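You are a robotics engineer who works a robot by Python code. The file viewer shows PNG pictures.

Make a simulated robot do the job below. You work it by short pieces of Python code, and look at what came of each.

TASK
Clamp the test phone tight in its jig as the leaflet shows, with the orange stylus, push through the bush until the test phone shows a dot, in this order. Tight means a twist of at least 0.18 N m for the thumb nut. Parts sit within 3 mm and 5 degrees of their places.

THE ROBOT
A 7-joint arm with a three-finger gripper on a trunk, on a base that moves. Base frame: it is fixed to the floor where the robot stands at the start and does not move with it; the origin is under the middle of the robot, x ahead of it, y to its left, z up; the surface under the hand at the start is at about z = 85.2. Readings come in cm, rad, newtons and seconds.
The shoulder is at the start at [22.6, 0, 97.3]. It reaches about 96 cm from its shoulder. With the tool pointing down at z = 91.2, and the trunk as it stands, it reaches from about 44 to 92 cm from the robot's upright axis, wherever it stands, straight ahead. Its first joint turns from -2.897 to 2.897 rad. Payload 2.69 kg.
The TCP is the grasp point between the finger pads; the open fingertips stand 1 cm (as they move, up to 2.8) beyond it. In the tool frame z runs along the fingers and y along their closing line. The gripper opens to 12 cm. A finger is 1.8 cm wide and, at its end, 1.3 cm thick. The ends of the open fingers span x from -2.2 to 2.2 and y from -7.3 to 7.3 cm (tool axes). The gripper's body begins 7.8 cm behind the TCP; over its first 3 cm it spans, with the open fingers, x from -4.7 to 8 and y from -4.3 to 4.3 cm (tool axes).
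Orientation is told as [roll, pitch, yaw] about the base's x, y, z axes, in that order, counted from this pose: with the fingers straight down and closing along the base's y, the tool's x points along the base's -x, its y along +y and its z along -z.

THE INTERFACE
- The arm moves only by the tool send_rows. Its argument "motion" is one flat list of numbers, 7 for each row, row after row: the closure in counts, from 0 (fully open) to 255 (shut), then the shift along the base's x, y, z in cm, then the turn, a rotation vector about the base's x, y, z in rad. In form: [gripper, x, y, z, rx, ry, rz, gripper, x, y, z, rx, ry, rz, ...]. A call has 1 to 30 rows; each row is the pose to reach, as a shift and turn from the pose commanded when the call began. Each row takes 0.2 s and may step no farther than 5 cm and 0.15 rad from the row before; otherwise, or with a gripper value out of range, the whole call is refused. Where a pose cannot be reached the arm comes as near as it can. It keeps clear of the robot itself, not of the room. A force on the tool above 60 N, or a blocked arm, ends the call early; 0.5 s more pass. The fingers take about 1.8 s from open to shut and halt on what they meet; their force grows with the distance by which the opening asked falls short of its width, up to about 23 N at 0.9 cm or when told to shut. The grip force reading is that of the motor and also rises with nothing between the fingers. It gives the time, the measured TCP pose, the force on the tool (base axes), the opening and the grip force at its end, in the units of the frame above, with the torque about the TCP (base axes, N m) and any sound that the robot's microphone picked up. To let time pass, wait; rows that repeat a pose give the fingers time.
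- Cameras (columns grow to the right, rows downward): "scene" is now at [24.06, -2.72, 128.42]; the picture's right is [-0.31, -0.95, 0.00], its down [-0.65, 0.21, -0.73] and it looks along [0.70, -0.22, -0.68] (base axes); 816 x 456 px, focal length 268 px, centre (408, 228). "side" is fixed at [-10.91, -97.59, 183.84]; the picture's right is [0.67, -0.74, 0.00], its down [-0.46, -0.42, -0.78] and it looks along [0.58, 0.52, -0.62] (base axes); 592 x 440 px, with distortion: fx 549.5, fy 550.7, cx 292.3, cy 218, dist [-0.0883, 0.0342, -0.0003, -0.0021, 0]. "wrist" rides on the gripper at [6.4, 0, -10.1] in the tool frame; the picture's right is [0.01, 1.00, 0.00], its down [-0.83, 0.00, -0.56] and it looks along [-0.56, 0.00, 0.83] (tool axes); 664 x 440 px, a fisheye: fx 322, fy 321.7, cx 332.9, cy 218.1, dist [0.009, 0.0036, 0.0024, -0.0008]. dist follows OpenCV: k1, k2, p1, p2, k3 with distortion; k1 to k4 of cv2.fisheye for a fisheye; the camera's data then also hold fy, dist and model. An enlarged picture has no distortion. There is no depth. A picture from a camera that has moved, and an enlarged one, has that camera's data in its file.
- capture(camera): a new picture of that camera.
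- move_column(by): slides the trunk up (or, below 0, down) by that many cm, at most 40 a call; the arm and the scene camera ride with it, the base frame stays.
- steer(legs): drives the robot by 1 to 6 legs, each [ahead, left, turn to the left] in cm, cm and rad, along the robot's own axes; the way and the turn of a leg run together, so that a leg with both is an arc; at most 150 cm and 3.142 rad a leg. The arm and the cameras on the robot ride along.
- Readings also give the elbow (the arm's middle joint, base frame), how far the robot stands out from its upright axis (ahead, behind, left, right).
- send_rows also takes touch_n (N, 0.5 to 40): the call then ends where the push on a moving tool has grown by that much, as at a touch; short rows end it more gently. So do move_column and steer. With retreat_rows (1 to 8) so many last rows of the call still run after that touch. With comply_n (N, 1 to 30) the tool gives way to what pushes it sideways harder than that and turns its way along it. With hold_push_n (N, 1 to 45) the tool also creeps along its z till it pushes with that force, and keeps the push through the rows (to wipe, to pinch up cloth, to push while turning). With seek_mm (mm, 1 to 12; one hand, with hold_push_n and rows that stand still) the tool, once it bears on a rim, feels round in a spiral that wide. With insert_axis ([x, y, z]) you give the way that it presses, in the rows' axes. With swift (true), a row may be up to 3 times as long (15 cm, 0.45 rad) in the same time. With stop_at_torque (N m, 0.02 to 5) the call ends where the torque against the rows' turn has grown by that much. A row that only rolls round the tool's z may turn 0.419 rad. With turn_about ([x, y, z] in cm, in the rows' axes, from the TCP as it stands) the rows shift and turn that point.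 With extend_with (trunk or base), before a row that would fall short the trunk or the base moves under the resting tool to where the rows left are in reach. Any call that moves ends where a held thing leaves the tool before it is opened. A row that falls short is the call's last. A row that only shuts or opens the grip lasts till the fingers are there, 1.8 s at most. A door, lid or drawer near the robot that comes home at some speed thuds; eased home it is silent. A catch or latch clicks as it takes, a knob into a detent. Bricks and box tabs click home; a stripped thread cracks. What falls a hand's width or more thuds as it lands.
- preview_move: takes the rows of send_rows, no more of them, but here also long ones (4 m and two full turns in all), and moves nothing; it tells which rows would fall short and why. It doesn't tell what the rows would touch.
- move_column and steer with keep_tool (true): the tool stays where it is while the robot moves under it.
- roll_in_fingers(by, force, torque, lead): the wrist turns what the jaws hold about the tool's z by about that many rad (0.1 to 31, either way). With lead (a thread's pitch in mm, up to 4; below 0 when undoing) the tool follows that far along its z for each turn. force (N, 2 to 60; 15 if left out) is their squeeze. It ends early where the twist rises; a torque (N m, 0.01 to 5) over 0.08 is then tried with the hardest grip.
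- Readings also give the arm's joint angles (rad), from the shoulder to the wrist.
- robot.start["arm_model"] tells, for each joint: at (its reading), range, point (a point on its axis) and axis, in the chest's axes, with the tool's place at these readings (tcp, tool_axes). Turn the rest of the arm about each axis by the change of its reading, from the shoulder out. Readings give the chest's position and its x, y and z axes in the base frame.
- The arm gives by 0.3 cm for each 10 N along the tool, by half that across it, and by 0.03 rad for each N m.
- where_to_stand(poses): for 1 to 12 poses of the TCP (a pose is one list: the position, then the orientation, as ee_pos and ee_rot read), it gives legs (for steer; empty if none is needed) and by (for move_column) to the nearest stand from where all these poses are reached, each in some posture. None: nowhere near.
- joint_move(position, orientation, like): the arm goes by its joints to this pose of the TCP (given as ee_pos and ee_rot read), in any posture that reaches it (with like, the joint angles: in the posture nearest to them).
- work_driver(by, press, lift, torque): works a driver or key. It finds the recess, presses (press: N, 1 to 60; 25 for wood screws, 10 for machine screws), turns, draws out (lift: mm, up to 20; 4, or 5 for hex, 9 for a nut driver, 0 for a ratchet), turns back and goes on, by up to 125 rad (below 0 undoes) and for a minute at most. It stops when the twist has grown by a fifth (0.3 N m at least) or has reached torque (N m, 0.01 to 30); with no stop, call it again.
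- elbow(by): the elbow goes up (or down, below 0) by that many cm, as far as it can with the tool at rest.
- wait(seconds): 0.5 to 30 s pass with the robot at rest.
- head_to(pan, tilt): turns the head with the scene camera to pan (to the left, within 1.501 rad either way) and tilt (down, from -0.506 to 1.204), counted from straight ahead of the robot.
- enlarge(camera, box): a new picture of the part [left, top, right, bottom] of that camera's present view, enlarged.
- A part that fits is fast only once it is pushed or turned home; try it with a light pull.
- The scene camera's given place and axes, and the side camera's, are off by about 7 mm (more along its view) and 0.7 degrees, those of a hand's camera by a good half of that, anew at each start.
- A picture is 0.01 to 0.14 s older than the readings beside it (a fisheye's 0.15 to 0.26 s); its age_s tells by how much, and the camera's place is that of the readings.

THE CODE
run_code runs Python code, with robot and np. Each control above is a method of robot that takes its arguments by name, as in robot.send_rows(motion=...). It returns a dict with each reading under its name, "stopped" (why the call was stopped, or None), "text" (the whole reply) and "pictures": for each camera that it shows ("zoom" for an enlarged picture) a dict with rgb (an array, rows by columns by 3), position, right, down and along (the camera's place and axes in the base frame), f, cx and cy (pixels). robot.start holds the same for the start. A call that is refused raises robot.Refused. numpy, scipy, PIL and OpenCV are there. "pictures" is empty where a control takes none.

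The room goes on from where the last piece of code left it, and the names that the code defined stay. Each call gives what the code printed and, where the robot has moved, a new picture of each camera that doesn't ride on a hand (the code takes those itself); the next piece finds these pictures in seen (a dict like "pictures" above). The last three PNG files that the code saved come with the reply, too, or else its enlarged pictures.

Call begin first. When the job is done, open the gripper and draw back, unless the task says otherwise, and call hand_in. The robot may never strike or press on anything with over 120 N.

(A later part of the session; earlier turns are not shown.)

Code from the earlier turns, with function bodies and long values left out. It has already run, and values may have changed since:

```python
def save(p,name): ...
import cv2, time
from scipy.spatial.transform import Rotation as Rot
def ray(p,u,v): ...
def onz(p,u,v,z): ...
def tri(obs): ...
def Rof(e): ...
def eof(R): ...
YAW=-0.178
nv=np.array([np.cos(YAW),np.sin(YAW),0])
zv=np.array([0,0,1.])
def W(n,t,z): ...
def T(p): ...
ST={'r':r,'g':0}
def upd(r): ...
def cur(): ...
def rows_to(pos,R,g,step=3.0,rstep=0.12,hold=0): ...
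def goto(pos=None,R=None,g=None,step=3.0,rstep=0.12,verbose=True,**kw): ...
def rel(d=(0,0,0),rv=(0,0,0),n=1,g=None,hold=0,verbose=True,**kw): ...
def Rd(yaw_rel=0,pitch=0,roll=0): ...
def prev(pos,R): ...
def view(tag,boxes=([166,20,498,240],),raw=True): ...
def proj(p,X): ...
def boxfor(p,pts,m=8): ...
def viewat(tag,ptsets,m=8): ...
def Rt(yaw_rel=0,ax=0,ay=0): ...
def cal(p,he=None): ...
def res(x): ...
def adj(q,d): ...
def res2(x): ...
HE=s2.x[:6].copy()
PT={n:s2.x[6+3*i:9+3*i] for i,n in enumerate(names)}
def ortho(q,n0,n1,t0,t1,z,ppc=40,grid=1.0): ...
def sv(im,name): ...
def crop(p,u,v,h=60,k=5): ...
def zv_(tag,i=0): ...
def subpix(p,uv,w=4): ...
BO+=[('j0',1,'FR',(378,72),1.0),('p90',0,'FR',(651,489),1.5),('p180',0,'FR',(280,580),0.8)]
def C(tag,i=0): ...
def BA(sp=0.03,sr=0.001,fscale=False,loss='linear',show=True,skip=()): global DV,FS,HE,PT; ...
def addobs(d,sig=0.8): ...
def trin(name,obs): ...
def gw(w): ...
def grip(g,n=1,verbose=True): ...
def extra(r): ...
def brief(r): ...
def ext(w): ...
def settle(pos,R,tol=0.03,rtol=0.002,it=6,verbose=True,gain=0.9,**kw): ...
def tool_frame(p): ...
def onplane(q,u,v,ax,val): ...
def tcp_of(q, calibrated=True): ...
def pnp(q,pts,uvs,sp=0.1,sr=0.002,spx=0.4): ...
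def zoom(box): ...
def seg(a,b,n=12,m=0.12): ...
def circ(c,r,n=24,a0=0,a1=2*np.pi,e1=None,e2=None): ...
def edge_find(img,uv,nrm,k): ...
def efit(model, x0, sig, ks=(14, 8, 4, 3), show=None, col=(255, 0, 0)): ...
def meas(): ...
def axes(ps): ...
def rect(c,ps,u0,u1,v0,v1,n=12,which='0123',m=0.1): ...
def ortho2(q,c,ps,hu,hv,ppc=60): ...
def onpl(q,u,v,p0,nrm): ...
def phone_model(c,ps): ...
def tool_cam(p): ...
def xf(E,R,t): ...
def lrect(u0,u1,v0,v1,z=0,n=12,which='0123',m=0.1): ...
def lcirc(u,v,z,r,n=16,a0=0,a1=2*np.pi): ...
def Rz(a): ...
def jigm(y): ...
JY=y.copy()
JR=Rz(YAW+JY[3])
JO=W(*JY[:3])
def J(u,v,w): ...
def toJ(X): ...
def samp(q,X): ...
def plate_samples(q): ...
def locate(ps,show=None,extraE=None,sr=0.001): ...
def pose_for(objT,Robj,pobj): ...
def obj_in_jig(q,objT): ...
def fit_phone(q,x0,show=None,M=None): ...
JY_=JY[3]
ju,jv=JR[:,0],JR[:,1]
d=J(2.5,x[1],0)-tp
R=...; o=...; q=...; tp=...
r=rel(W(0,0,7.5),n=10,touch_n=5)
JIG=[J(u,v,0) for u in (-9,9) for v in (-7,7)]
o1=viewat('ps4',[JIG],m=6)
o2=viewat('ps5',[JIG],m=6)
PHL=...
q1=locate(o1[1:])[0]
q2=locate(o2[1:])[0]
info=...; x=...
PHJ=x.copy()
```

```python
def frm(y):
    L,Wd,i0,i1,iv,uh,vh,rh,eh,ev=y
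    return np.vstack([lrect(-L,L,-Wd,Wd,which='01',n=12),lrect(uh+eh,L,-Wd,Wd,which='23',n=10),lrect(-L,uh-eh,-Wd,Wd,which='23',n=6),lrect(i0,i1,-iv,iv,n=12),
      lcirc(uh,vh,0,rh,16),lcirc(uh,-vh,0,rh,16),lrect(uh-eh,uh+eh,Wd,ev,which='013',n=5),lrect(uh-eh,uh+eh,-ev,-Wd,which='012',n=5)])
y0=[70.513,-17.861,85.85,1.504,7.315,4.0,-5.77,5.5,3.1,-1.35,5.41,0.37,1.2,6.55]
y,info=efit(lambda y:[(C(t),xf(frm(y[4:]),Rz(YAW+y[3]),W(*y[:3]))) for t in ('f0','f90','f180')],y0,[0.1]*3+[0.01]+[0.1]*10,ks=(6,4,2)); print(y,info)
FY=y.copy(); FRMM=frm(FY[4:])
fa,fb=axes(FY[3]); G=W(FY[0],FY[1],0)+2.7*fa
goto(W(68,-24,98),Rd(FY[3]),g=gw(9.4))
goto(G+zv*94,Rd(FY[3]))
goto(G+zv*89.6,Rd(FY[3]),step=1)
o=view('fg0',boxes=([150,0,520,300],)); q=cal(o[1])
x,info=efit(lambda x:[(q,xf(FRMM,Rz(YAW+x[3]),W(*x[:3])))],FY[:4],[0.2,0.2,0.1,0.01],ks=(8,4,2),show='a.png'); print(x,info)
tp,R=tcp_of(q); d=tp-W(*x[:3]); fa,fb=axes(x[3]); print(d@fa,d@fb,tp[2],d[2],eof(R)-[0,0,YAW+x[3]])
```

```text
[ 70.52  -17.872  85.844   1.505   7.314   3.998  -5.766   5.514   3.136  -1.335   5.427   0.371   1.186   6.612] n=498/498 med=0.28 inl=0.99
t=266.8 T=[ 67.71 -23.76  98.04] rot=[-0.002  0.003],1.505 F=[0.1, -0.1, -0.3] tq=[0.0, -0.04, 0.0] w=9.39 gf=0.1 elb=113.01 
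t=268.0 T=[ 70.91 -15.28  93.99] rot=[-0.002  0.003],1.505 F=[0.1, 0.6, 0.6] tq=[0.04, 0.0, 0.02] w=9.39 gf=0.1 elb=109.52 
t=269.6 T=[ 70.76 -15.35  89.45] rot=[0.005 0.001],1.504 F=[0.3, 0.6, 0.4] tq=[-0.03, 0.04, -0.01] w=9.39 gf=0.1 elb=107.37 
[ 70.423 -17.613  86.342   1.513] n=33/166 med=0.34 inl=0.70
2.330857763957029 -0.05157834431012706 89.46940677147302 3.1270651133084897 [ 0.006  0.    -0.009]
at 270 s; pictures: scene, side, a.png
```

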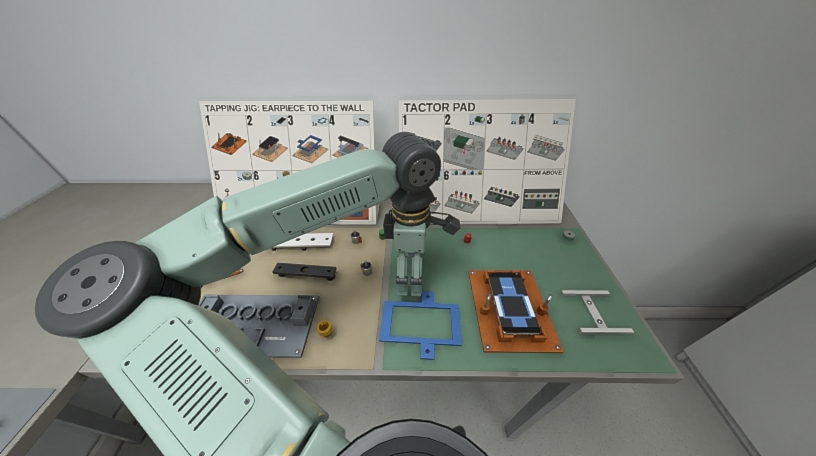

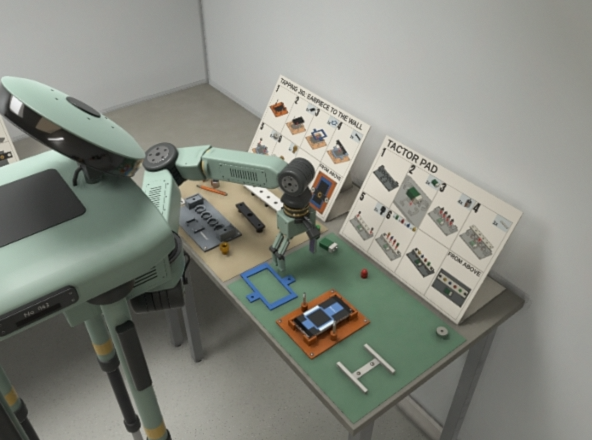

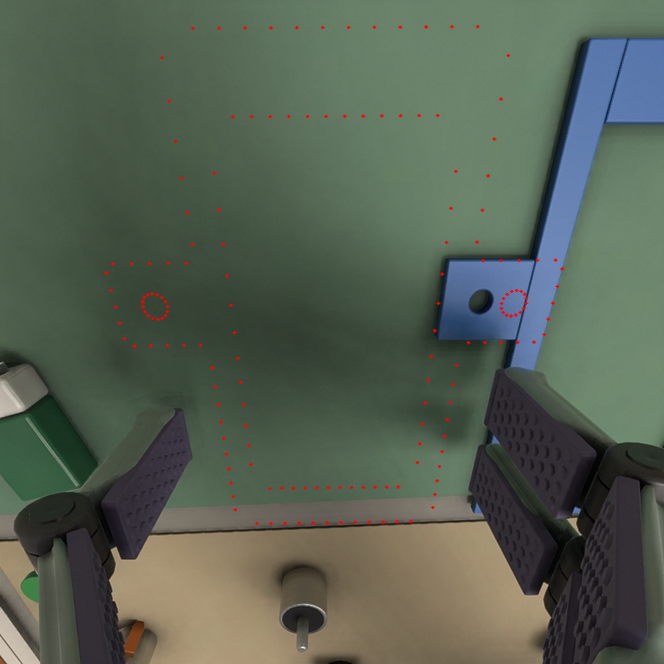

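```python
goto(G+zv*96,Rd(FY[3]),step=2)
goto(W(63,-16,96),Rd(FY[3]),step=2)
o=view('fg1',boxes=([200,0,560,280],)); q=cal(o[1]); save(o[1],'a.png'); save(o[0],'b.png')
for uv in [(428,298),(428,351)]: print(T(onz(seen['scene'],*uv,85.7)))
print(ST['r']['text'])
```

```text
t=271.6 T=[ 70.83 -15.12  96.03] rot=[-0.001 -0.003],1.506 F=[0.0, -0.2, 0.0] tq=[0.0, -0.01, -0.02] w=9.39 gf=0.1 elb=110.93 
t=272.8 T=[ 63.04 -15.75  95.92] rot=[-0.003 -0.003],1.506 F=[0.0, 0.4, 0.1] tq=[-0.03, 0.01, -0.02] w=9.39 gf=0.0 elb=110.94 
[ 64.725 -18.915  85.7  ]
[ 54.428 -18.366  85.7  ]
t: 273.6
ee_pos: [59.24, -26.67, 95.92]
ee_rot: [0.0, -0.003, 1.328]
contact_force: [0.6, -0.7, 0.2]
mean force: [0.31, -0.26, 0.39]
torque: [-0.01, -0.02, -0.02]
width: 9.39
grip_force: 0.2
joint angles: [-1.21, 1.81, 1.056, 2.33, 1.037, 1.758, 0.401]
elbow: [50.3, 7.44, 110.94]
trunk travel left (down, up): [-58.6, 2.7]
robot x, y, heading: [8.23, -16.7, -0.178]
stands out: [59.0, 30.6, 37.4, 30.6]
chest position: [20.45, -18.91, 100.75]
chest axes: [[0.9841, -0.1774, 0.0], [0.1774, 0.9841, 0.0], [0.0, 0.0, 1.0]]
head pan, tilt: [0.002, 0.75]
at 274 s; pictures: scene, side, a.png, b.png
```

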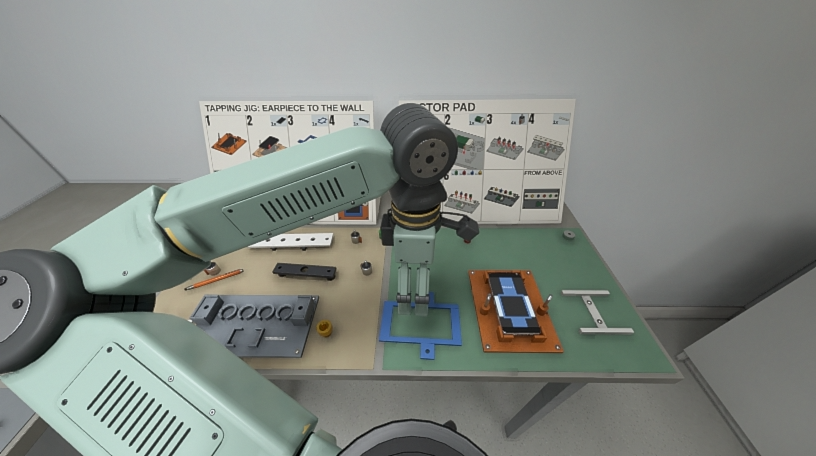

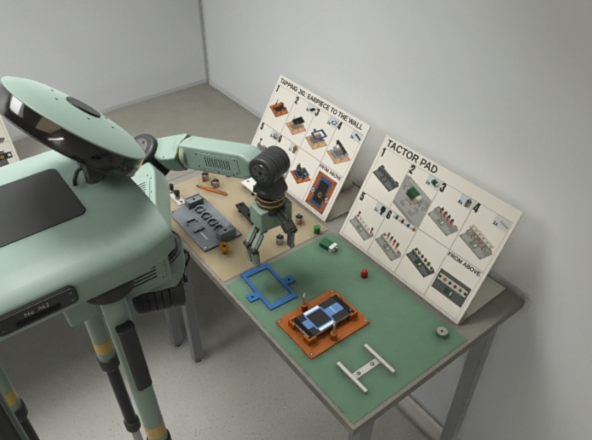

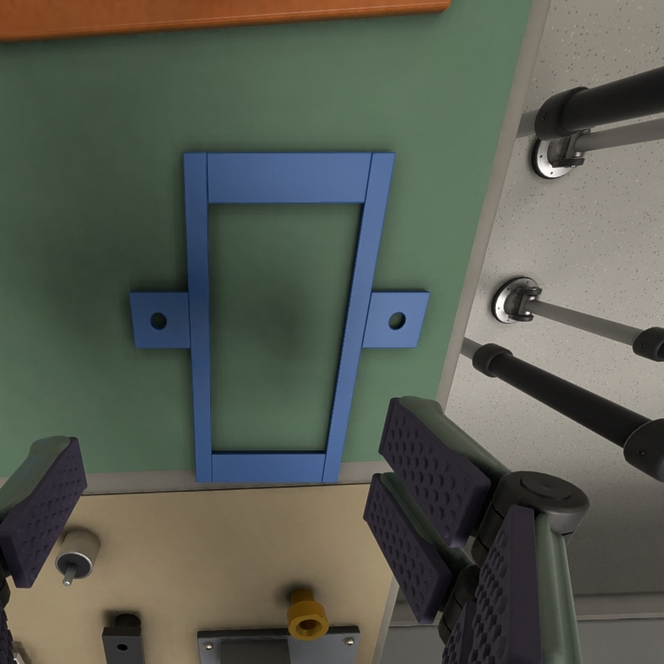

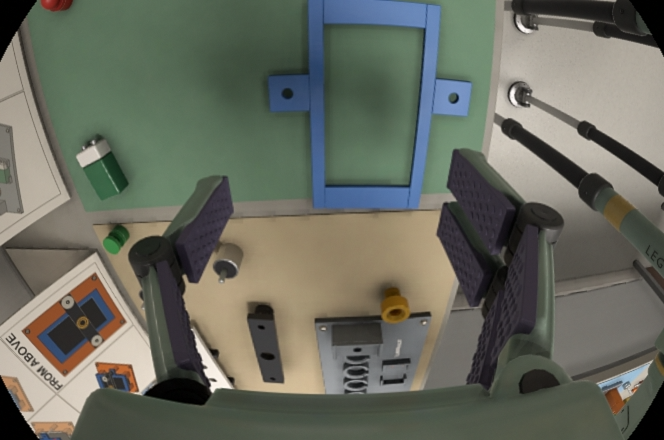

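```python
h1=onz(q,158,321,85.85); h2=onz(q,397,321,85.85); hc=T((h1+h2)/2); print(T(h1),T(h2))
x0=[hc[0]+1.335*np.cos(1.505),hc[1]+1.335*np.sin(1.505),85.85,1.505]
x,info=efit(lambda x:[(q,xf(FRMM,Rz(YAW+x[3]),W(*x[:3])))],x0,[0.2,0.2,0.1,0.02],ks=(8,4,2),show='a.png'); print(x,info)
FX=x.copy(); fa,fb=axes(x[3]); G=W(x[0],x[1],0)+2.7*fa; print(T(G))
print(prev(G+zv*87.6,Rd(x[3]))['text'])
print(prev(G+zv*86.6,Rd(x[3]))['text'])
print(prev(G-nv*1.0+zv*86.6,Rd(x[3]))['text'])
```

```text
[ 65.846 -18.818  85.85 ] [ 55.053 -18.133  85.85 ]
[ 60.525 -17.132  85.708   1.509] n=166/166 med=0.13 inl=0.99
[ 60.692 -14.437   0.   ]
every row is in reach
every row is in reach
every row is in reach
at 274 s; pictures: scene, side, a.png
```

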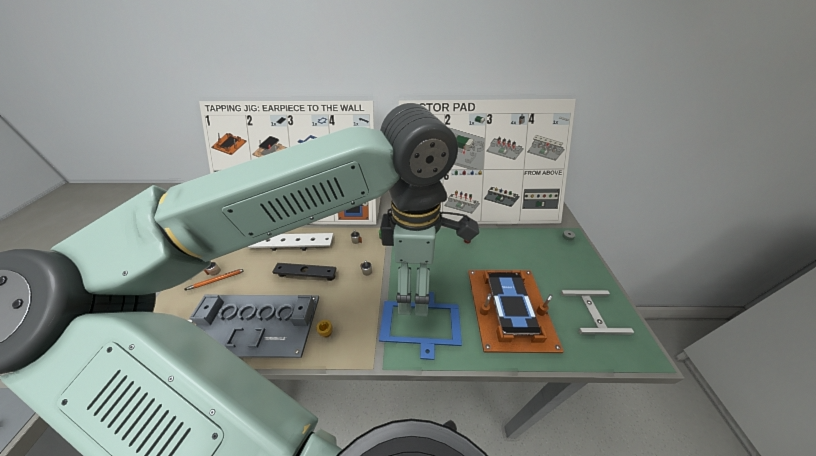

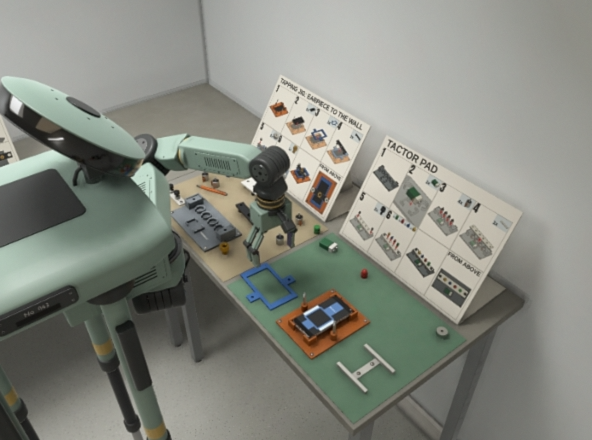

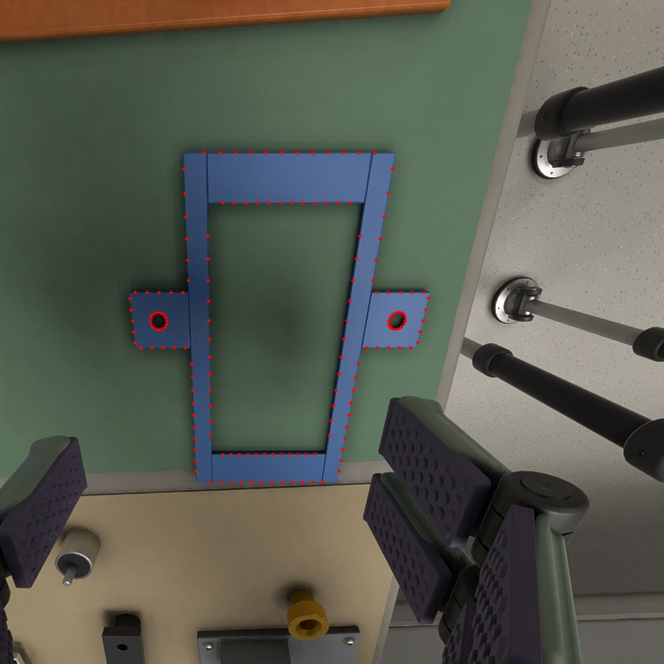

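```python
goto(G+zv*93,Rd(FX[3]),step=2)
goto(G+zv*89.4,Rd(FX[3]),step=0.6,touch_n=4)
o=view('fg2',boxes=([150,0,520,300],)); q=cal(o[1])
x,info=efit(lambda x:[(q,xf(FRMM,Rz(YAW+x[3]),W(*x[:3])))],FX,[0.2,0.2,0.1,0.01],ks=(8,4,2),show='a.png'); print(x,info)
tp,R=tcp_of(q); d=tp-W(*x[:3]); fa,fb=axes(x[3]); print(d@fa,d@fb,tp[2],d[2],eof(R)-[0,0,YAW+x[3]])
```

```text
t=274.4 T=[ 60.77 -14.6   93.02] rot=[-0.001 -0.003],1.506 F=[-0.6, 0.3, -0.8] tq=[0.02, 0.01, 0.01] w=9.39 gf=0.0 elb=109.21 
t=276.2 T=[ 60.5  -14.61  89.44] rot=[0.001 0.005],1.510 F=[-0.1, 0.4, 0.6] tq=[0.01, -0.02, 0.02] w=9.39 gf=0.1 elb=107.4 
[ 60.59  -17.056  85.79    1.507] n=166/166 med=0.27 inl=0.99
2.3252851542097623 0.23966000955435213 89.49594976771263 3.706348509743421 [-0.     0.004  0.003]
at 277 s; pictures: scene, side, a.png
```

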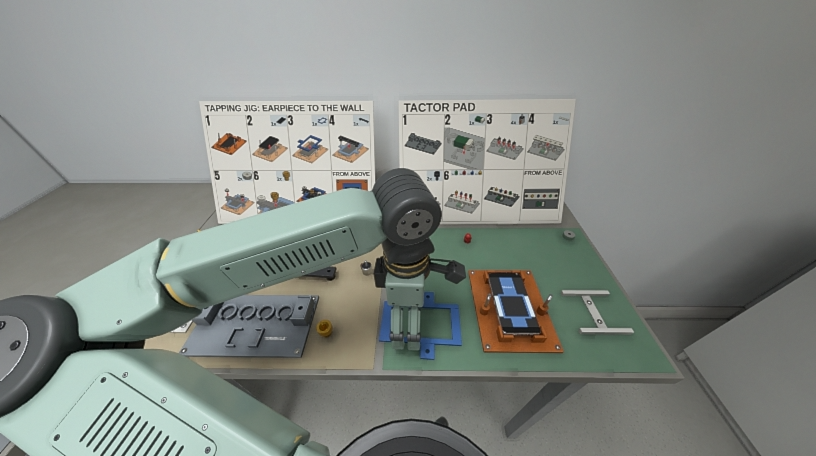

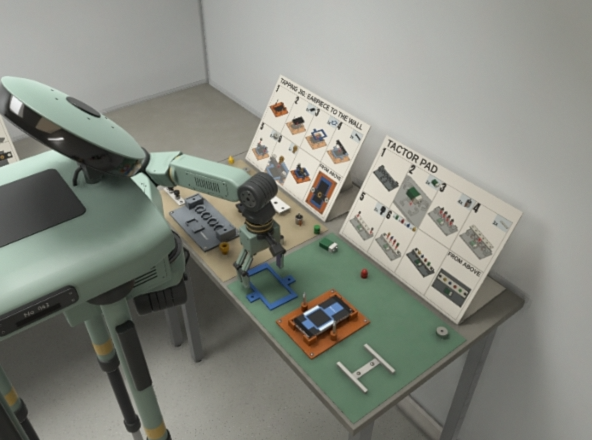

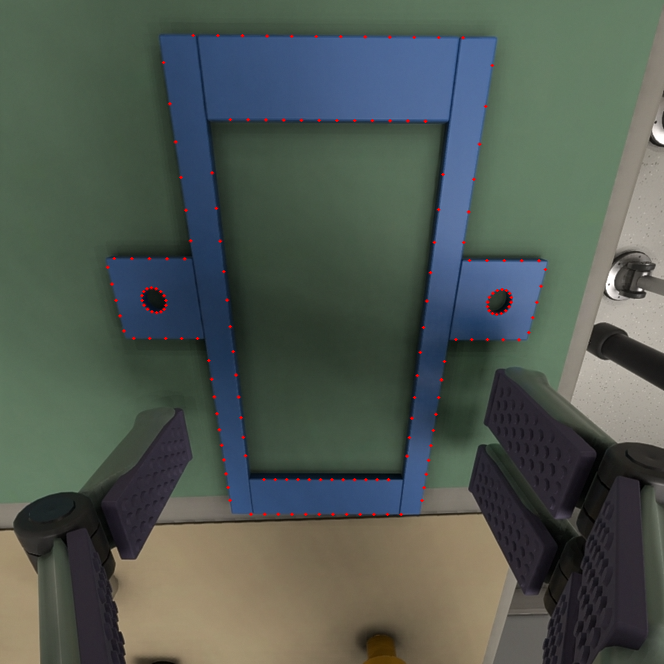

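```python
r=rel(0.37*fa-0.24*fb-0.6*zv,rv=(0,-0.004,-0.003),n=3,g=gw(8.9))
r=rel((0,0,-1.7),n=22,touch_n=3)
o=view('fg3',boxes=([150,0,520,300],)); q=cal(o[1])
x,info=efit(lambda x:[(q,xf(FRMM,Rz(YAW+x[3]),W(*x[:3])))],x,[0.2,0.2,0.1,0.01],ks=(8,4,2),show='a.png'); print(x,info)
tp,R=tcp_of(q); d=tp-W(*x[:3]); fa,fb=axes(x[3]); print(d@fa,d@fb,tp[2],d[2],eof(R)-[0,0,YAW+x[3]],ext(8.9),ext(8.0))
```

```text
t=278.0 T=[ 60.8  -14.17  88.84] rot=[0.001 0.005],1.510 F=[0.3, -0.4, -0.6] tq=[0.0, -0.01, 0.02] w=8.88 gf=0.0 elb=106.81 
t=282.8 T=[ 60.82 -14.07  87.43] rot=[0.001 0.005],1.510 F=[0.5, 0.3, 0.0] tq=[0.04, 0.03, 0.01] w=8.88 gf=0.0 elb=106.14 stopped in row 22: the force on the tool changed by as much as was asked; the commanded pose now lies on the row's line, as far along as the tool got
[ 60.519 -16.989  85.893   1.508] n=153/166 med=0.30 inl=0.98
2.7937584944012226 0.02396598647446804 87.45952119860401 1.56609936012687 [-0.001  0.003  0.003] 2.152940328869229 2.3624852940972927
at 284 s; pictures: scene, side, a.png
```

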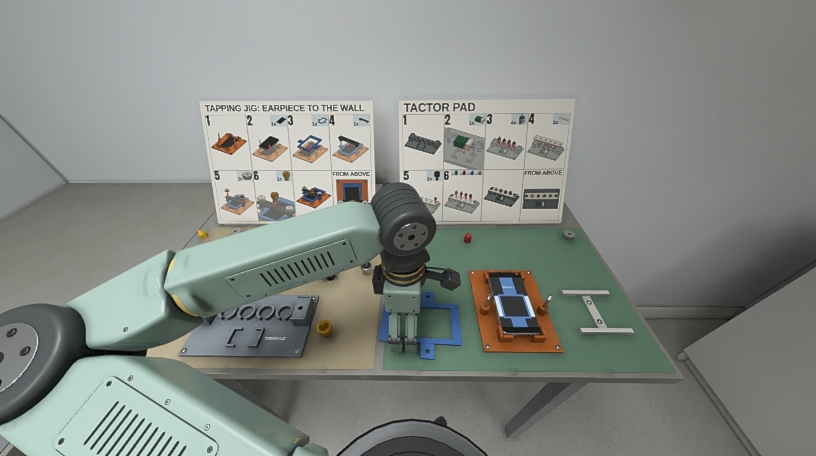

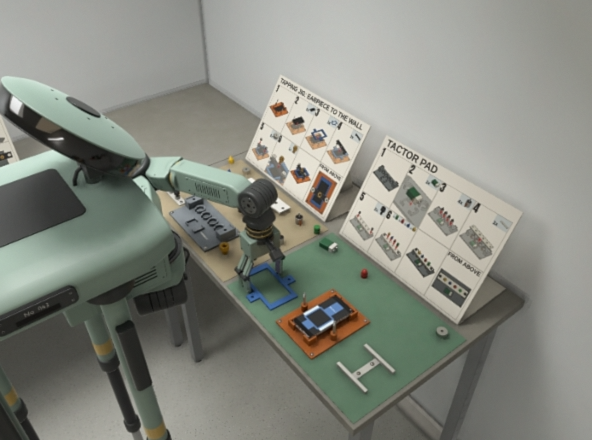

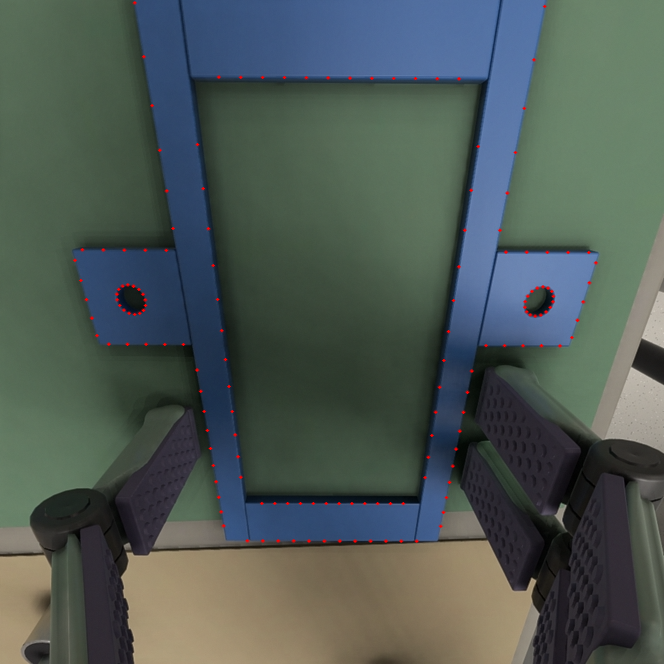

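```python
r=rel((0,0,0.22),n=2)
grip(gw(8.2)); grip(gw(7.7)); r=grip(gw(7.0),n=3)
r=rel((0,0,1.5),n=6)
r=rel((0,0,8.5),n=6)
o=view('fh1',boxes=([150,0,520,300],)); qt=tool_cam(o[1]); print(brief(ST['r']))
RF0=np.diag([-1.,1,-1])
x,info=efit(lambda x:[(qt,xf(FRMM,Rot.from_rotvec(x[3:]).as_matrix()@RF0,x[:3]))],[2.79,0,1.8,0,0,0],[0.2,0.1,0.2,0.02,0.03,0.01],ks=(10,5,2),show='a.png'); print(x,info)
FRT=(Rot.from_rotvec(x[3:]).as_matrix()@RF0,x[:3].copy()); FXT=x.copy()
```

```text
t=284.3 T=[ 60.68 -14.25  87.54] rot=[0.001 0.005],1.510 F=[0.0, -0.1, 0.6] tq=[0.01, 0.02, 0.01] w=8.88 gf=0.1 elb=106.03 
t=284.9 T=[ 60.68 -14.25  87.55] rot=[0.001 0.005],1.510 F=[0.03, 0.22, 0.31] tq=[0.0, 0.01, 0.02] w=8.21 gf=0.2 elb=106.03 
t=285.5 T=[ 60.72 -14.12  87.51] rot=[0.001 0.003],1.510 F=[-0.33, 0.17, 0.83] tq=[0.07, -0.03, 0.01] w=8.0 gf=5.7 elb=106.21 
t=286.5 T=[ 60.72 -14.12  87.52] rot=[0.001 0.003],1.510 F=[-0.02, 0.03, 0.54] tq=[0.0, 0.01, -0.01] w=8.0 gf=21.6 elb=106.21 
t=288.2 T=[ 60.82 -14.    89.14] rot=[-0.001  0.   ],1.511 F=[0.4, -0.6, -0.6] tq=[-0.01, 0.02, -0.02] w=8.0 gf=21.6 elb=106.72 
t=289.8 T=[ 60.78 -14.27  97.6 ] rot=[0.    0.003],1.509 F=[-0.2, 0.7, -1.4] tq=[0.01, 0.03, 0.0] w=8.0 gf=22.4 elb=112.37 
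t=290.6 T=[ 60.78 -14.26  97.56] rot=[0.    0.003],1.509 F=[0.26, -0.23, -0.09] tq=[0.05, 0.0, 0.02] w=8.0 gf=21.9 elb=112.37 
[ 2.798  0.004  1.781 -0.003  0.002  0.   ] n=154/166 med=0.28 inl=0.82
at 291 s; pictures: scene, side, a.png
```

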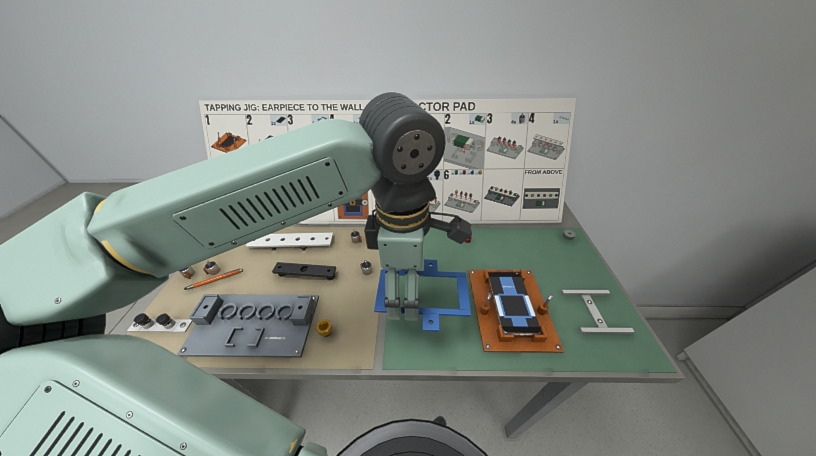

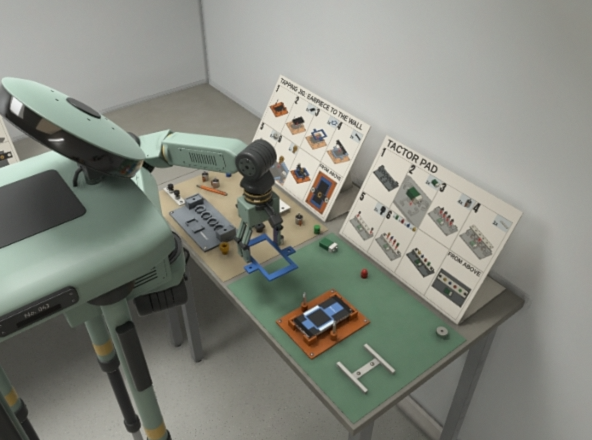

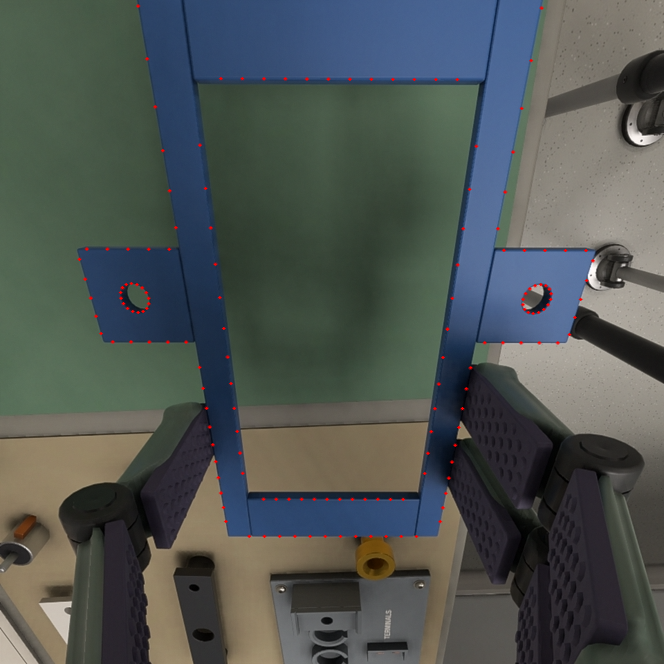

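```python
print(toJ(PT['SL']),toJ(PT['SR']))
PHLW=xf(PHL,JR@Rot.from_rotvec(PHJ[3:]).as_matrix(),J(*PHJ[:3]))
pf,Rf=pose_for(FRT,JR,J(0.012,0,5.85+0.55)); print(T(pf),eof(Rf))
goto(W(64,-24,99),Rd(0.8),rstep=0.08,step=2)
goto(pf+zv*4,Rf,rstep=0.08,step=2)
goto(pf+zv*1.0,Rf,step=0.5,touch_n=3)
def meas_frame(tag,show='a.png'):
    global FXT,FRT
    o=view(tag,boxes=([150,0,520,300],),raw=False); qt=tool_cam(o[0])
    q=locate(o,extraE=PHLW[:48],show='b.png')[0]
    m=obj_in_jig(q,FRT); 
    Ro=Rot.from_rotvec(m[1]).as_matrix()
    print('frame in jig',m[0],m[1],'holes',m[0]+Ro@[-1.335,5.41,0],m[0]+Ro@[-1.335,-5.41,0],brief(ST['r']))
    return m,o[0]
m,p=meas_frame('fh2')
r=robot.enlarge(camera='side',box=[275,260,375,340]); save(r['pictures']['zoom'],'c.png')
```

```text
[-1.323  5.372  5.835] [-1.324 -5.355  5.852]
[ 66.49  -34.636  94.156] [-0.003 -0.002 -0.194]
t=292.8 T=[ 63.96 -23.85  98.98] rot=[-0.005  0.001],0.796 F=[0.1, -0.5, -0.6] tq=[0.01, 0.03, -0.02] w=8.0 gf=21.5 elb=112.8 
t=295.4 T=[ 66.48 -34.65  98.23] rot=[-0.006 -0.009],-0.017 F=[-0.4, 0.5, 0.3] tq=[0.01, -0.02, -0.03] w=8.0 gf=21.9 elb=112.27 
t=297.1 T=[ 66.54 -34.61  95.06] rot=[-0.001  0.004],-0.013 F=[-0.7, 0.5, -0.6] tq=[0.01, 0.02, 0.0] w=8.0 gf=22.1 elb=111.03 
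locate [ 0 30 22 18] n=118/118 med=0.14 inl=0.94 d [-0.014 -0.078  0.179] [ 8.068  2.394 -1.776]
frame in jig [-0.021 -0.154  7.465] [0.01  0.012 0.003] holes [-1.371  5.252  7.537] [-1.34  -5.567  7.426] t=297.9 T=[ 66.49 -34.61  95.03] rot=[-0.001  0.004],-0.013 F=[-0.19, -0.14, -0.4] tq=[-0.03, 0.01, -0.03] w=8.0 gf=22.0 elb=111.03
at 298 s; pictures: scene, side, b.png, c.png
```

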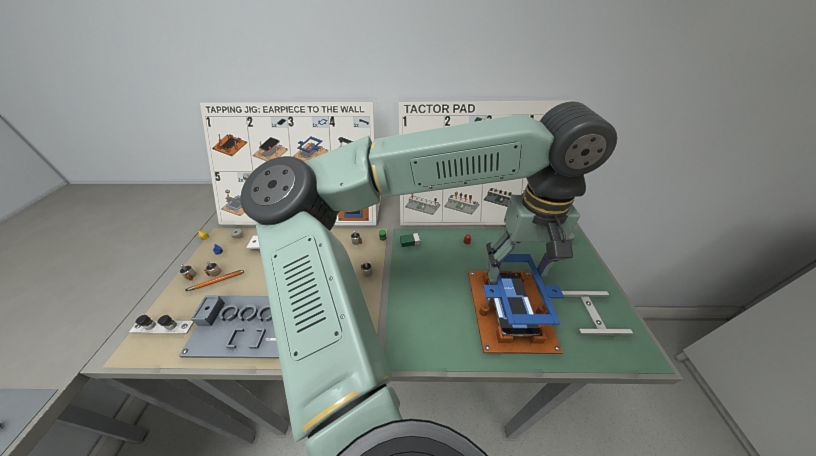

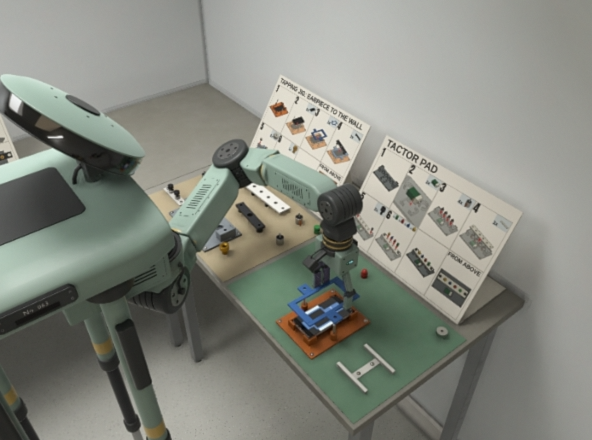

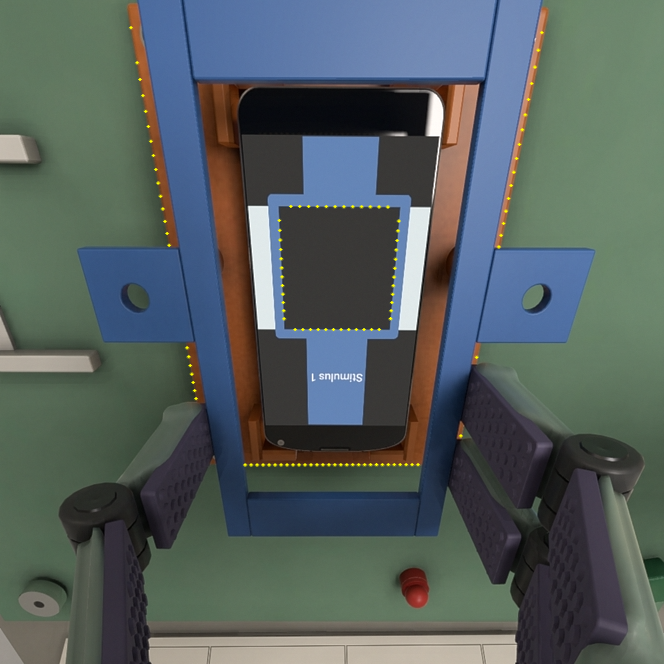

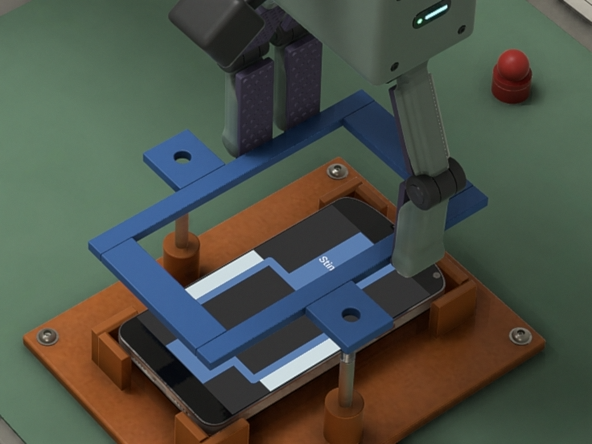

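```python
def efit(model,x0,sig,ks=(14,8,4,3),show=None,col=(255,0,0),spx=1.0,xs=None):
    x0=np.array(x0,float); sig=np.array(sig,float); y=np.zeros(len(x0)) if xs is None else (np.array(xs)-x0)/sig
    imgs=[q['rgb'].astype(float) for q,_ in model(x0)]
    for k in ks:
        tg=[]
        for (q,E),img in zip(model(x0+y*sig),imgs):
            uv=proj(q,E[:,:3]); d=proj(q,E[:,3:])-uv; d/=np.linalg.norm(d,axis=1)[:,None]+1e-12
            nrm=np.stack([-d[:,1],d[:,0]],1); t,ok,b=edge_find(img,uv,nrm,k); tg.append((t,nrm,ok))
        def f(y): return np.concatenate([((proj(q,E[:,:3])-t)*nrm).sum(1)*ok for (q,E),(t,nrm,ok) in zip(model(x0+y*sig),tg)])
        e0=f(y); Jm=np.stack([(f(y+1e-3*np.eye(len(y))[i])-e0)/1e-3 for i in range(len(y))],1); dy=np.zeros(len(y))
        for it in range(12):
            e=e0+Jm@dy; c=max(0.7,k/3)*(3 if it<2 else 1); w=1/(1+(e/c)**2)/spx**2
            A=Jm.T@(Jm*w[:,None])+np.eye(len(y)); dy=np.linalg.solve(A,-(Jm.T@(w*e0)+y))
        y=y+dy
    x=x0+y*sig; e=f(y); ok=np.concatenate([t[2] for t in tg])
    efit.sd=np.sqrt(np.diag(np.linalg.inv(A)))*sig
    info=f'n={ok.sum()}/{len(ok)} med={np.median(np.abs(e[ok])):.2f} inl={(np.abs(e[ok])<1.2).mean():.2f}'
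    if show:
        ims=[]
        for (q,E) in model(x):
            im=q['rgb'].copy()
            for u in proj(q,E[:,:3]):
                if np.abs(u).max()<5000: cv2.circle(im,(int(u[0]*16),int(u[1]*16)),16,col,-1,cv2.LINE_AA,4)
            ims.append(im)
        sv(np.hstack(ims[:2]),show)
    return x,info
# joint fit: HE, jig pose + size, phone-in-jig pose, per-view noise
JV=[('j0',0),('j90',0),('j45',0),('j135',0),('j180',0),('j-63',0),('jp-',0),('jr+',0),('jr-',0),('jlow',0),('jR',0),('f0',1),('f180',1),('ph3',0),('ph4',0),('ph5',0),('ph7',0),('pu0',0),('pu1',0),('pu2',0),('pu3',0),('ps0',0),('ps1',0),('ps3',0),('ps4',0),('ps5',0),('fh2',0)]
def jloc(E): return xf(E,JR.T,-JR.T@JO)
PS=[]
for t,i in JV:
    p=zv_(t,i); E=jloc(np.vstack(plate_samples(C(t,i)))); PS.append((p,E,t in('ps3','ps4','ps5','fh2'),t in ('j0','j90','j45','j135','j180','j-63','jlow','jr-')))
PADL=lambda pu,pv,zp: lrect(-pu,pu,-pv,pv,zp,n=8)
def gmodel(x):
    he=x[:6]; Rj=Rz(YAW+x[9]); Oj=W(*x[6:9]); sc=np.array([x[10],x[11],1]*2); out=[]
    Ep=xf(PHL*x[18],Rot.from_rotvec(x[15:18]).as_matrix(),x[12:15])
    for k,(p,E,ph,pad) in enumerate(PS):
        Es=[E*sc]
        if ph: Es.append(Ep[:48] if p['tag']=='fh2' else Ep)
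        out.append((adj(cal(p,he),x[19+6*k:25+6*k]),xf(np.vstack(Es),Rj,Oj)))
    return out
x0=np.r_[HE,JY[:4],1,1,PHJ[:3],0,0,0,1,np.zeros(6*len(PS))]
sg=np.r_[[0.3]*3,[0.01]*3,[0.3]*3,0.01,0.02,0.02,[0.2]*3,[0.02]*3,0.02,([0.055]*3+[0.0012]*3)*len(PS)]
t0=time.time(); xg,info=efit(gmodel,x0,sg,ks=(6,3,2),spx=1.0); print(info,time.time()-t0)
print('HE',xg[:3],xg[3:6]*57.3,'old',HE[:3],HE[3:]*57.3); print('sd',efit.sd[:3],efit.sd[3:6]*57.3); print('jig',xg[6:12],efit.sd[6:12],'phone',xg[12:19],efit.sd[12:19])
D=xg[19:].reshape(-1,6)
for (t,i),d in zip(JV,D): print(t,np.round(d*[10,10,10,1000,1000,1000],1))
```

```text
n=3421/3426 med=0.11 inl=0.96 4.0913777351379395
HE [-0.312 -0.179 -0.16 ] [0.166 0.197 0.19 ] old [-0.297 -0.119 -0.245] [0.247 0.174 0.248]
sd [0.021 0.052 0.08 ] [0.027 0.062 0.088]
jig [ 63.704 -34.58   85.871  -0.015   1.      1.   ] [0.014 0.014 0.093 0.002 0.002 0.002] phone [ 0.096  0.086  2.012 -0.004 -0.002  0.     0.998] [0.007 0.005 0.017 0.005 0.002 0.001 0.002]
j0 [ 0.5 -0.1 -1.2 -0.2  0.3  0.7]
j90 [-0.  -0.7  0.2 -0.7  0.2  0.9]
j45 [-0.1  0.2  0.1 -0.   0.1  0.2]
j135 [-0.2 -0.5  0.3 -0.2  0.5  0.4]
j180 [ 1.  -0.   0.2  0.3 -1.   1.3]
j-63 [ 0.8  0.  -0.   0.2 -0.7  0.5]
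jp- [ 0.3  0.   0.5 -0.1 -0.5  0.5]
jr+ [-0.8  0.4 -0.   0.3  1.  -0.3]
jr- [ 0.   0.2  0.5  0.3  0.  -0.6]
jlow [0.3 0.2 0.6 0.2 0.1 0.7]
jR [-0.4 -0.2 -0.3  0.6  1.8 -0.5]
f0 [ 0.1 -0.1 -0.6  0.7 -0.4  0.2]
f180 [-0.9  0.8 -1.5  1.  -1.  -1. ]
ph3 [-0.4  0.5 -0.2  0.6  0.3 -0.1]
ph4 [ 0.5 -0.5 -0.1 -0.1  0.4  0.6]
ph5 [-0.6 -0.4 -1.4 -0.3  0.2  0.3]
ph7 [-0.   0.2  0.4  0.2 -0.4  0.2]
pu0 [-0.2 -0.9  0.4  0.2 -0.2 -0. ]
pu1 [-0.1 -0.4 -0.4 -0.1 -0.8 -1.1]
pu2 [ 0.5  0.3 -0.1  0.8 -0.9 -1. ]
pu3 [ 0.3  0.9  0.1  0.7 -0.1 -0.5]
ps0 [-0.4 -1.3 -0.4 -1.2  0.6 -0.4]
ps1 [-0.7  0.4  0.9  0.5  0.9 -0.5]
ps3 [ 0.4 -0.6  0.2 -0.7 -0.  -0.4]
ps4 [-0.3  0.  -0.   0.1 -0.4  0.3]
ps5 [ 0.8  1.   0.9  1.4 -0.3 -0. ]
fh2 [-0.4  0.7  0.9  0.8  0.3 -0.4]
at 298 s; pictures: none, as the robot has not moved
```

```python
HE=xg[:6].copy(); JY[:4]=xg[6:10]; JY_=JY[3]; JR=Rz(YAW+JY[3]); JO=W(*JY[:3]); ju,jv=JR[:,0],JR[:,1]
DV={t:d for (t,i),d in zip(JV,D)}
PHJ=np.r_[xg[12:15],0,0,0]; PHLW=xf(PHL*xg[18],JR,J(*PHJ[:3]))
# studs
for nm in ('SL','SR'):
    X,e=tri([(C(b[0],b[1]),*b[3]) for b in BO if b[2]==nm and b[0] in DV]); print(nm,toJ(X),e.max())
def refit_frame(p,show=None):
    global FXT,FRT
    qt=tool_cam(p)
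    x,info=efit(lambda x:[(qt,xf(FRMM,Rot.from_rotvec(x[3:]).as_matrix()@RF0,x[:3]))],[2.79,0,1.8,0,0,0],[0.2,0.1,0.2,0.01,0.02,0.01],ks=(6,3,2),show=show,xs=FXT); print('in hand',x,info)
    FRT=(Rot.from_rotvec(x[3:]).as_matrix()@RF0,x[:3].copy()); FXT=x.copy()
def meas_frame(tag,p=None):
    if p is None: p=view(tag,boxes=([150,0,520,300],),raw=False)[0]
    refit_frame(p,'a.png')
    q=locate([p],extraE=PHLW[:48],sr=0.0012)[0]
    m=obj_in_jig(q,FRT); Ro=Rot.from_rotvec(m[1]).as_matrix()
    print('frame in jig',m[0],m[1],'holes',m[0]+Ro@[-1.335,5.41,0],m[0]+Ro@[-1.335,-5.41,0]); print(brief(ST['r']))
    return m,p
m,p=meas_frame('fh2',zv_('fh2'))
```

```text
SL [-1.328  5.367  5.857] 0.098
SR [-1.323 -5.359  5.804] 0.116
in hand [ 2.794 -0.004  1.881 -0.001  0.001 -0.001] n=153/166 med=0.24 inl=0.85
locate [ 0 30 22 18] n=118/118 med=0.14 inl=0.91 d [-0.039  0.078  0.097] [ 0.487  0.342 -0.474]
frame in jig [-0.051 -0.105  7.392] [0.001 0.007 0.004] holes [-1.407  5.299  7.407] [-1.364 -5.52   7.397]
t=297.9 T=[ 66.49 -34.61  95.03] rot=[-0.001  0.004],-0.013 F=[-0.19, -0.14, -0.4] tq=[-0.03, 0.01, -0.03] w=8.0 gf=22.0 elb=111.03
at 298 s; pictures: a.png
```

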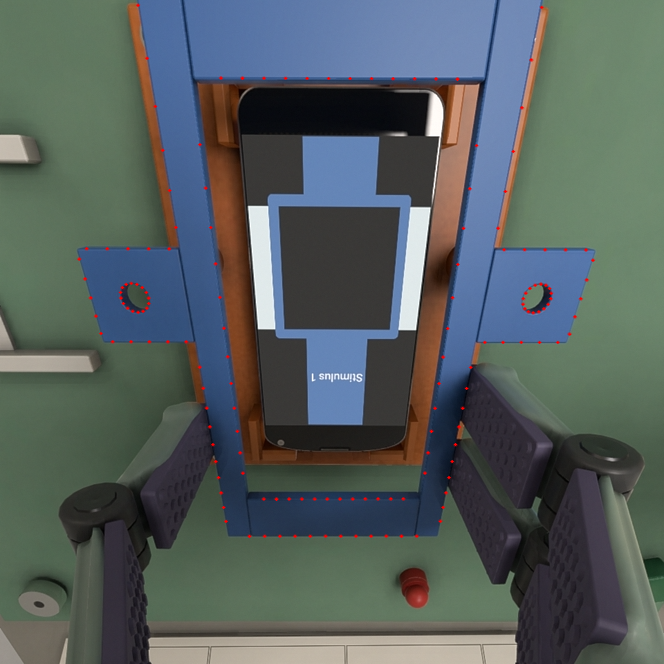

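```python
def corr(m,target,dz=0,n=4,rot=True,**kw):
    d=JR@(np.array([target[0]-m[0][0],target[1]-m[0][1],dz])); rv=-JR@m[1] if rot else np.zeros(3)
    tp,_=cur(); ta=m[2]-tp
    return rel(d,rv,n=n,turn_about=[float(v) for v in ta],**kw)
r=corr(m,(0.01,0.0),dz=-0.8,n=8,touch_n=3)
m,p=meas_frame('fh3')
r=robot.enlarge(camera='side',box=[285,275,355,335]); save(r['pictures']['zoom'],'c.png')
```

```text
t=299.7 T=[ 66.53 -34.54  94.34] rot=[ 0.    -0.004],-0.012 F=[0.1, 0.1, -0.5] tq=[-0.02, -0.03, 0.02] w=8.0 gf=22.0 elb=110.41 
in hand [ 2.797 -0.003  1.879 -0.     0.    -0.001] n=153/166 med=0.28 inl=0.85
locate [ 0 30 20 16] n=114/114 med=0.11 inl=0.93 d [ 0.052  0.026 -0.042] [0.2   0.369 0.045]
frame in jig [-0.058 -0.007  6.718] [ 0.001 -0.003  0.004] holes [-1.412  5.399  6.719] [-1.374 -5.421  6.711]
t=300.5 T=[ 66.52 -34.55  94.34] rot=[ 0.    -0.004],-0.012 F=[0.0, -0.13, -0.54] tq=[-0.04, 0.0, -0.02] w=8.0 gf=21.8 elb=110.41
at 301 s; pictures: scene, side, a.png, c.png
```

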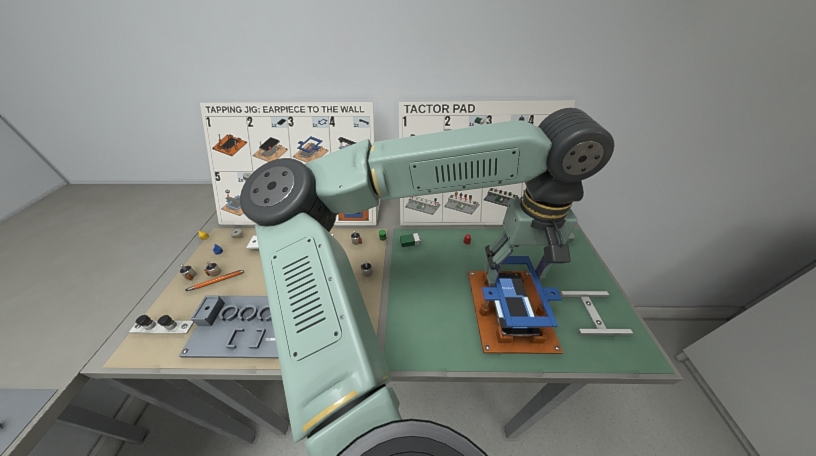

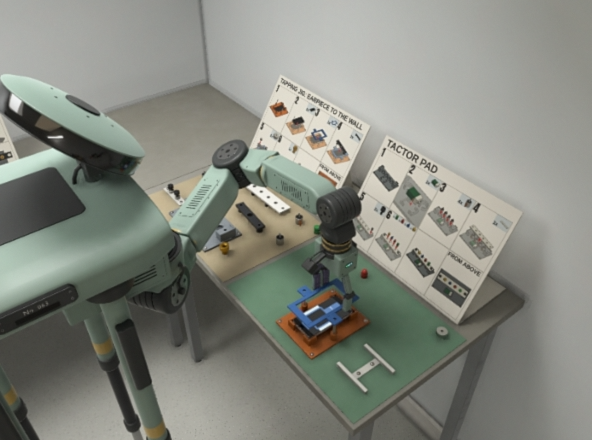

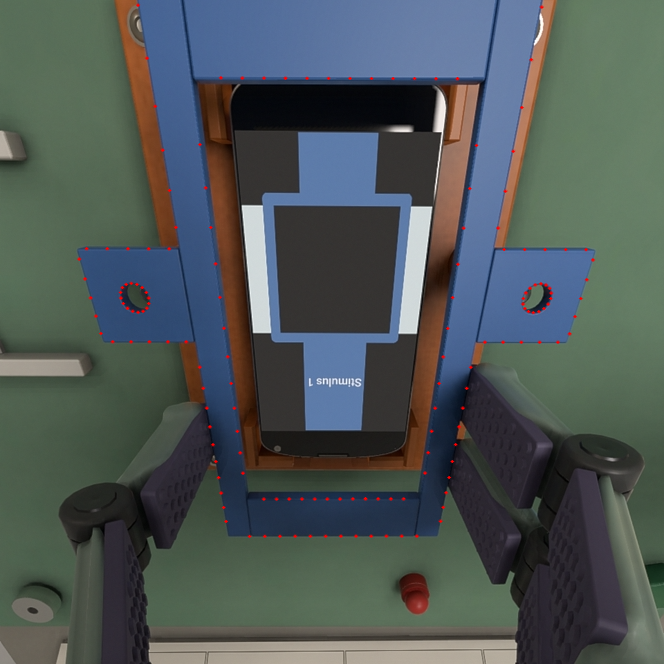

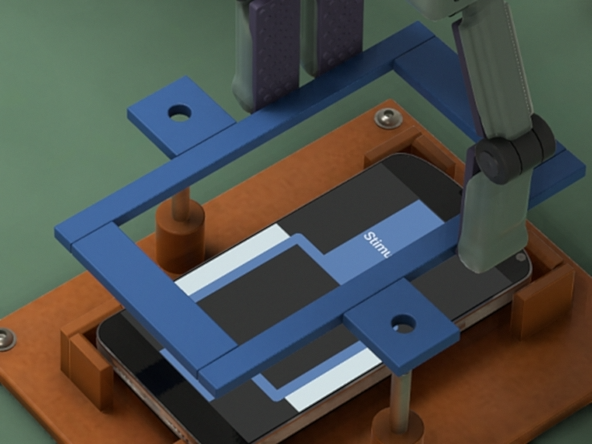

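```python
r=rel(0.07*ju-0.2*zv,rv=(0,0,-0.003),n=3,touch_n=2.5)
if not r['stopped']: r=rel(-0.9*zv,n=18,touch_n=2.5)
m,p=meas_frame('fh4')
r=robot.enlarge(camera='side',box=[285,275,355,335]); save(r['pictures']['zoom'],'c.png')
```

```text
t=301.3 T=[ 66.68 -34.55  94.19] rot=[ 0.    -0.005],-0.021 F=[-0.5, -0.3, 0.1] tq=[-0.03, 0.0, 0.0] w=8.0 gf=21.5 elb=110.43 
t=305.1 T=[ 66.57 -34.55  93.39] rot=[ 0.    -0.005],-0.021 F=[0.1, 0.2, -0.5] tq=[0.02, 0.0, -0.04] w=8.0 gf=21.6 elb=110.21 
in hand [ 2.805 -0.003  1.873  0.    -0.    -0.001] n=153/166 med=0.29 inl=0.82
locate [ 0 28 19 17] n=112/112 med=0.17 inl=0.94 d [0.029 0.099 0.045] [0.114 0.786 0.359]
frame in jig [0.055 0.067 5.593] [ 0.    -0.004 -0.005] holes [-1.252  5.484  5.591] [-1.308 -5.336  5.586]
t=305.9 T=[ 66.57 -34.55  93.4 ] rot=[ 0.    -0.005],-0.021 F=[0.1, 0.23, -0.26] tq=[-0.01, -0.01, -0.01] w=8.0 gf=21.9 elb=110.21
at 306 s; pictures: scene, side, a.png, c.png
```

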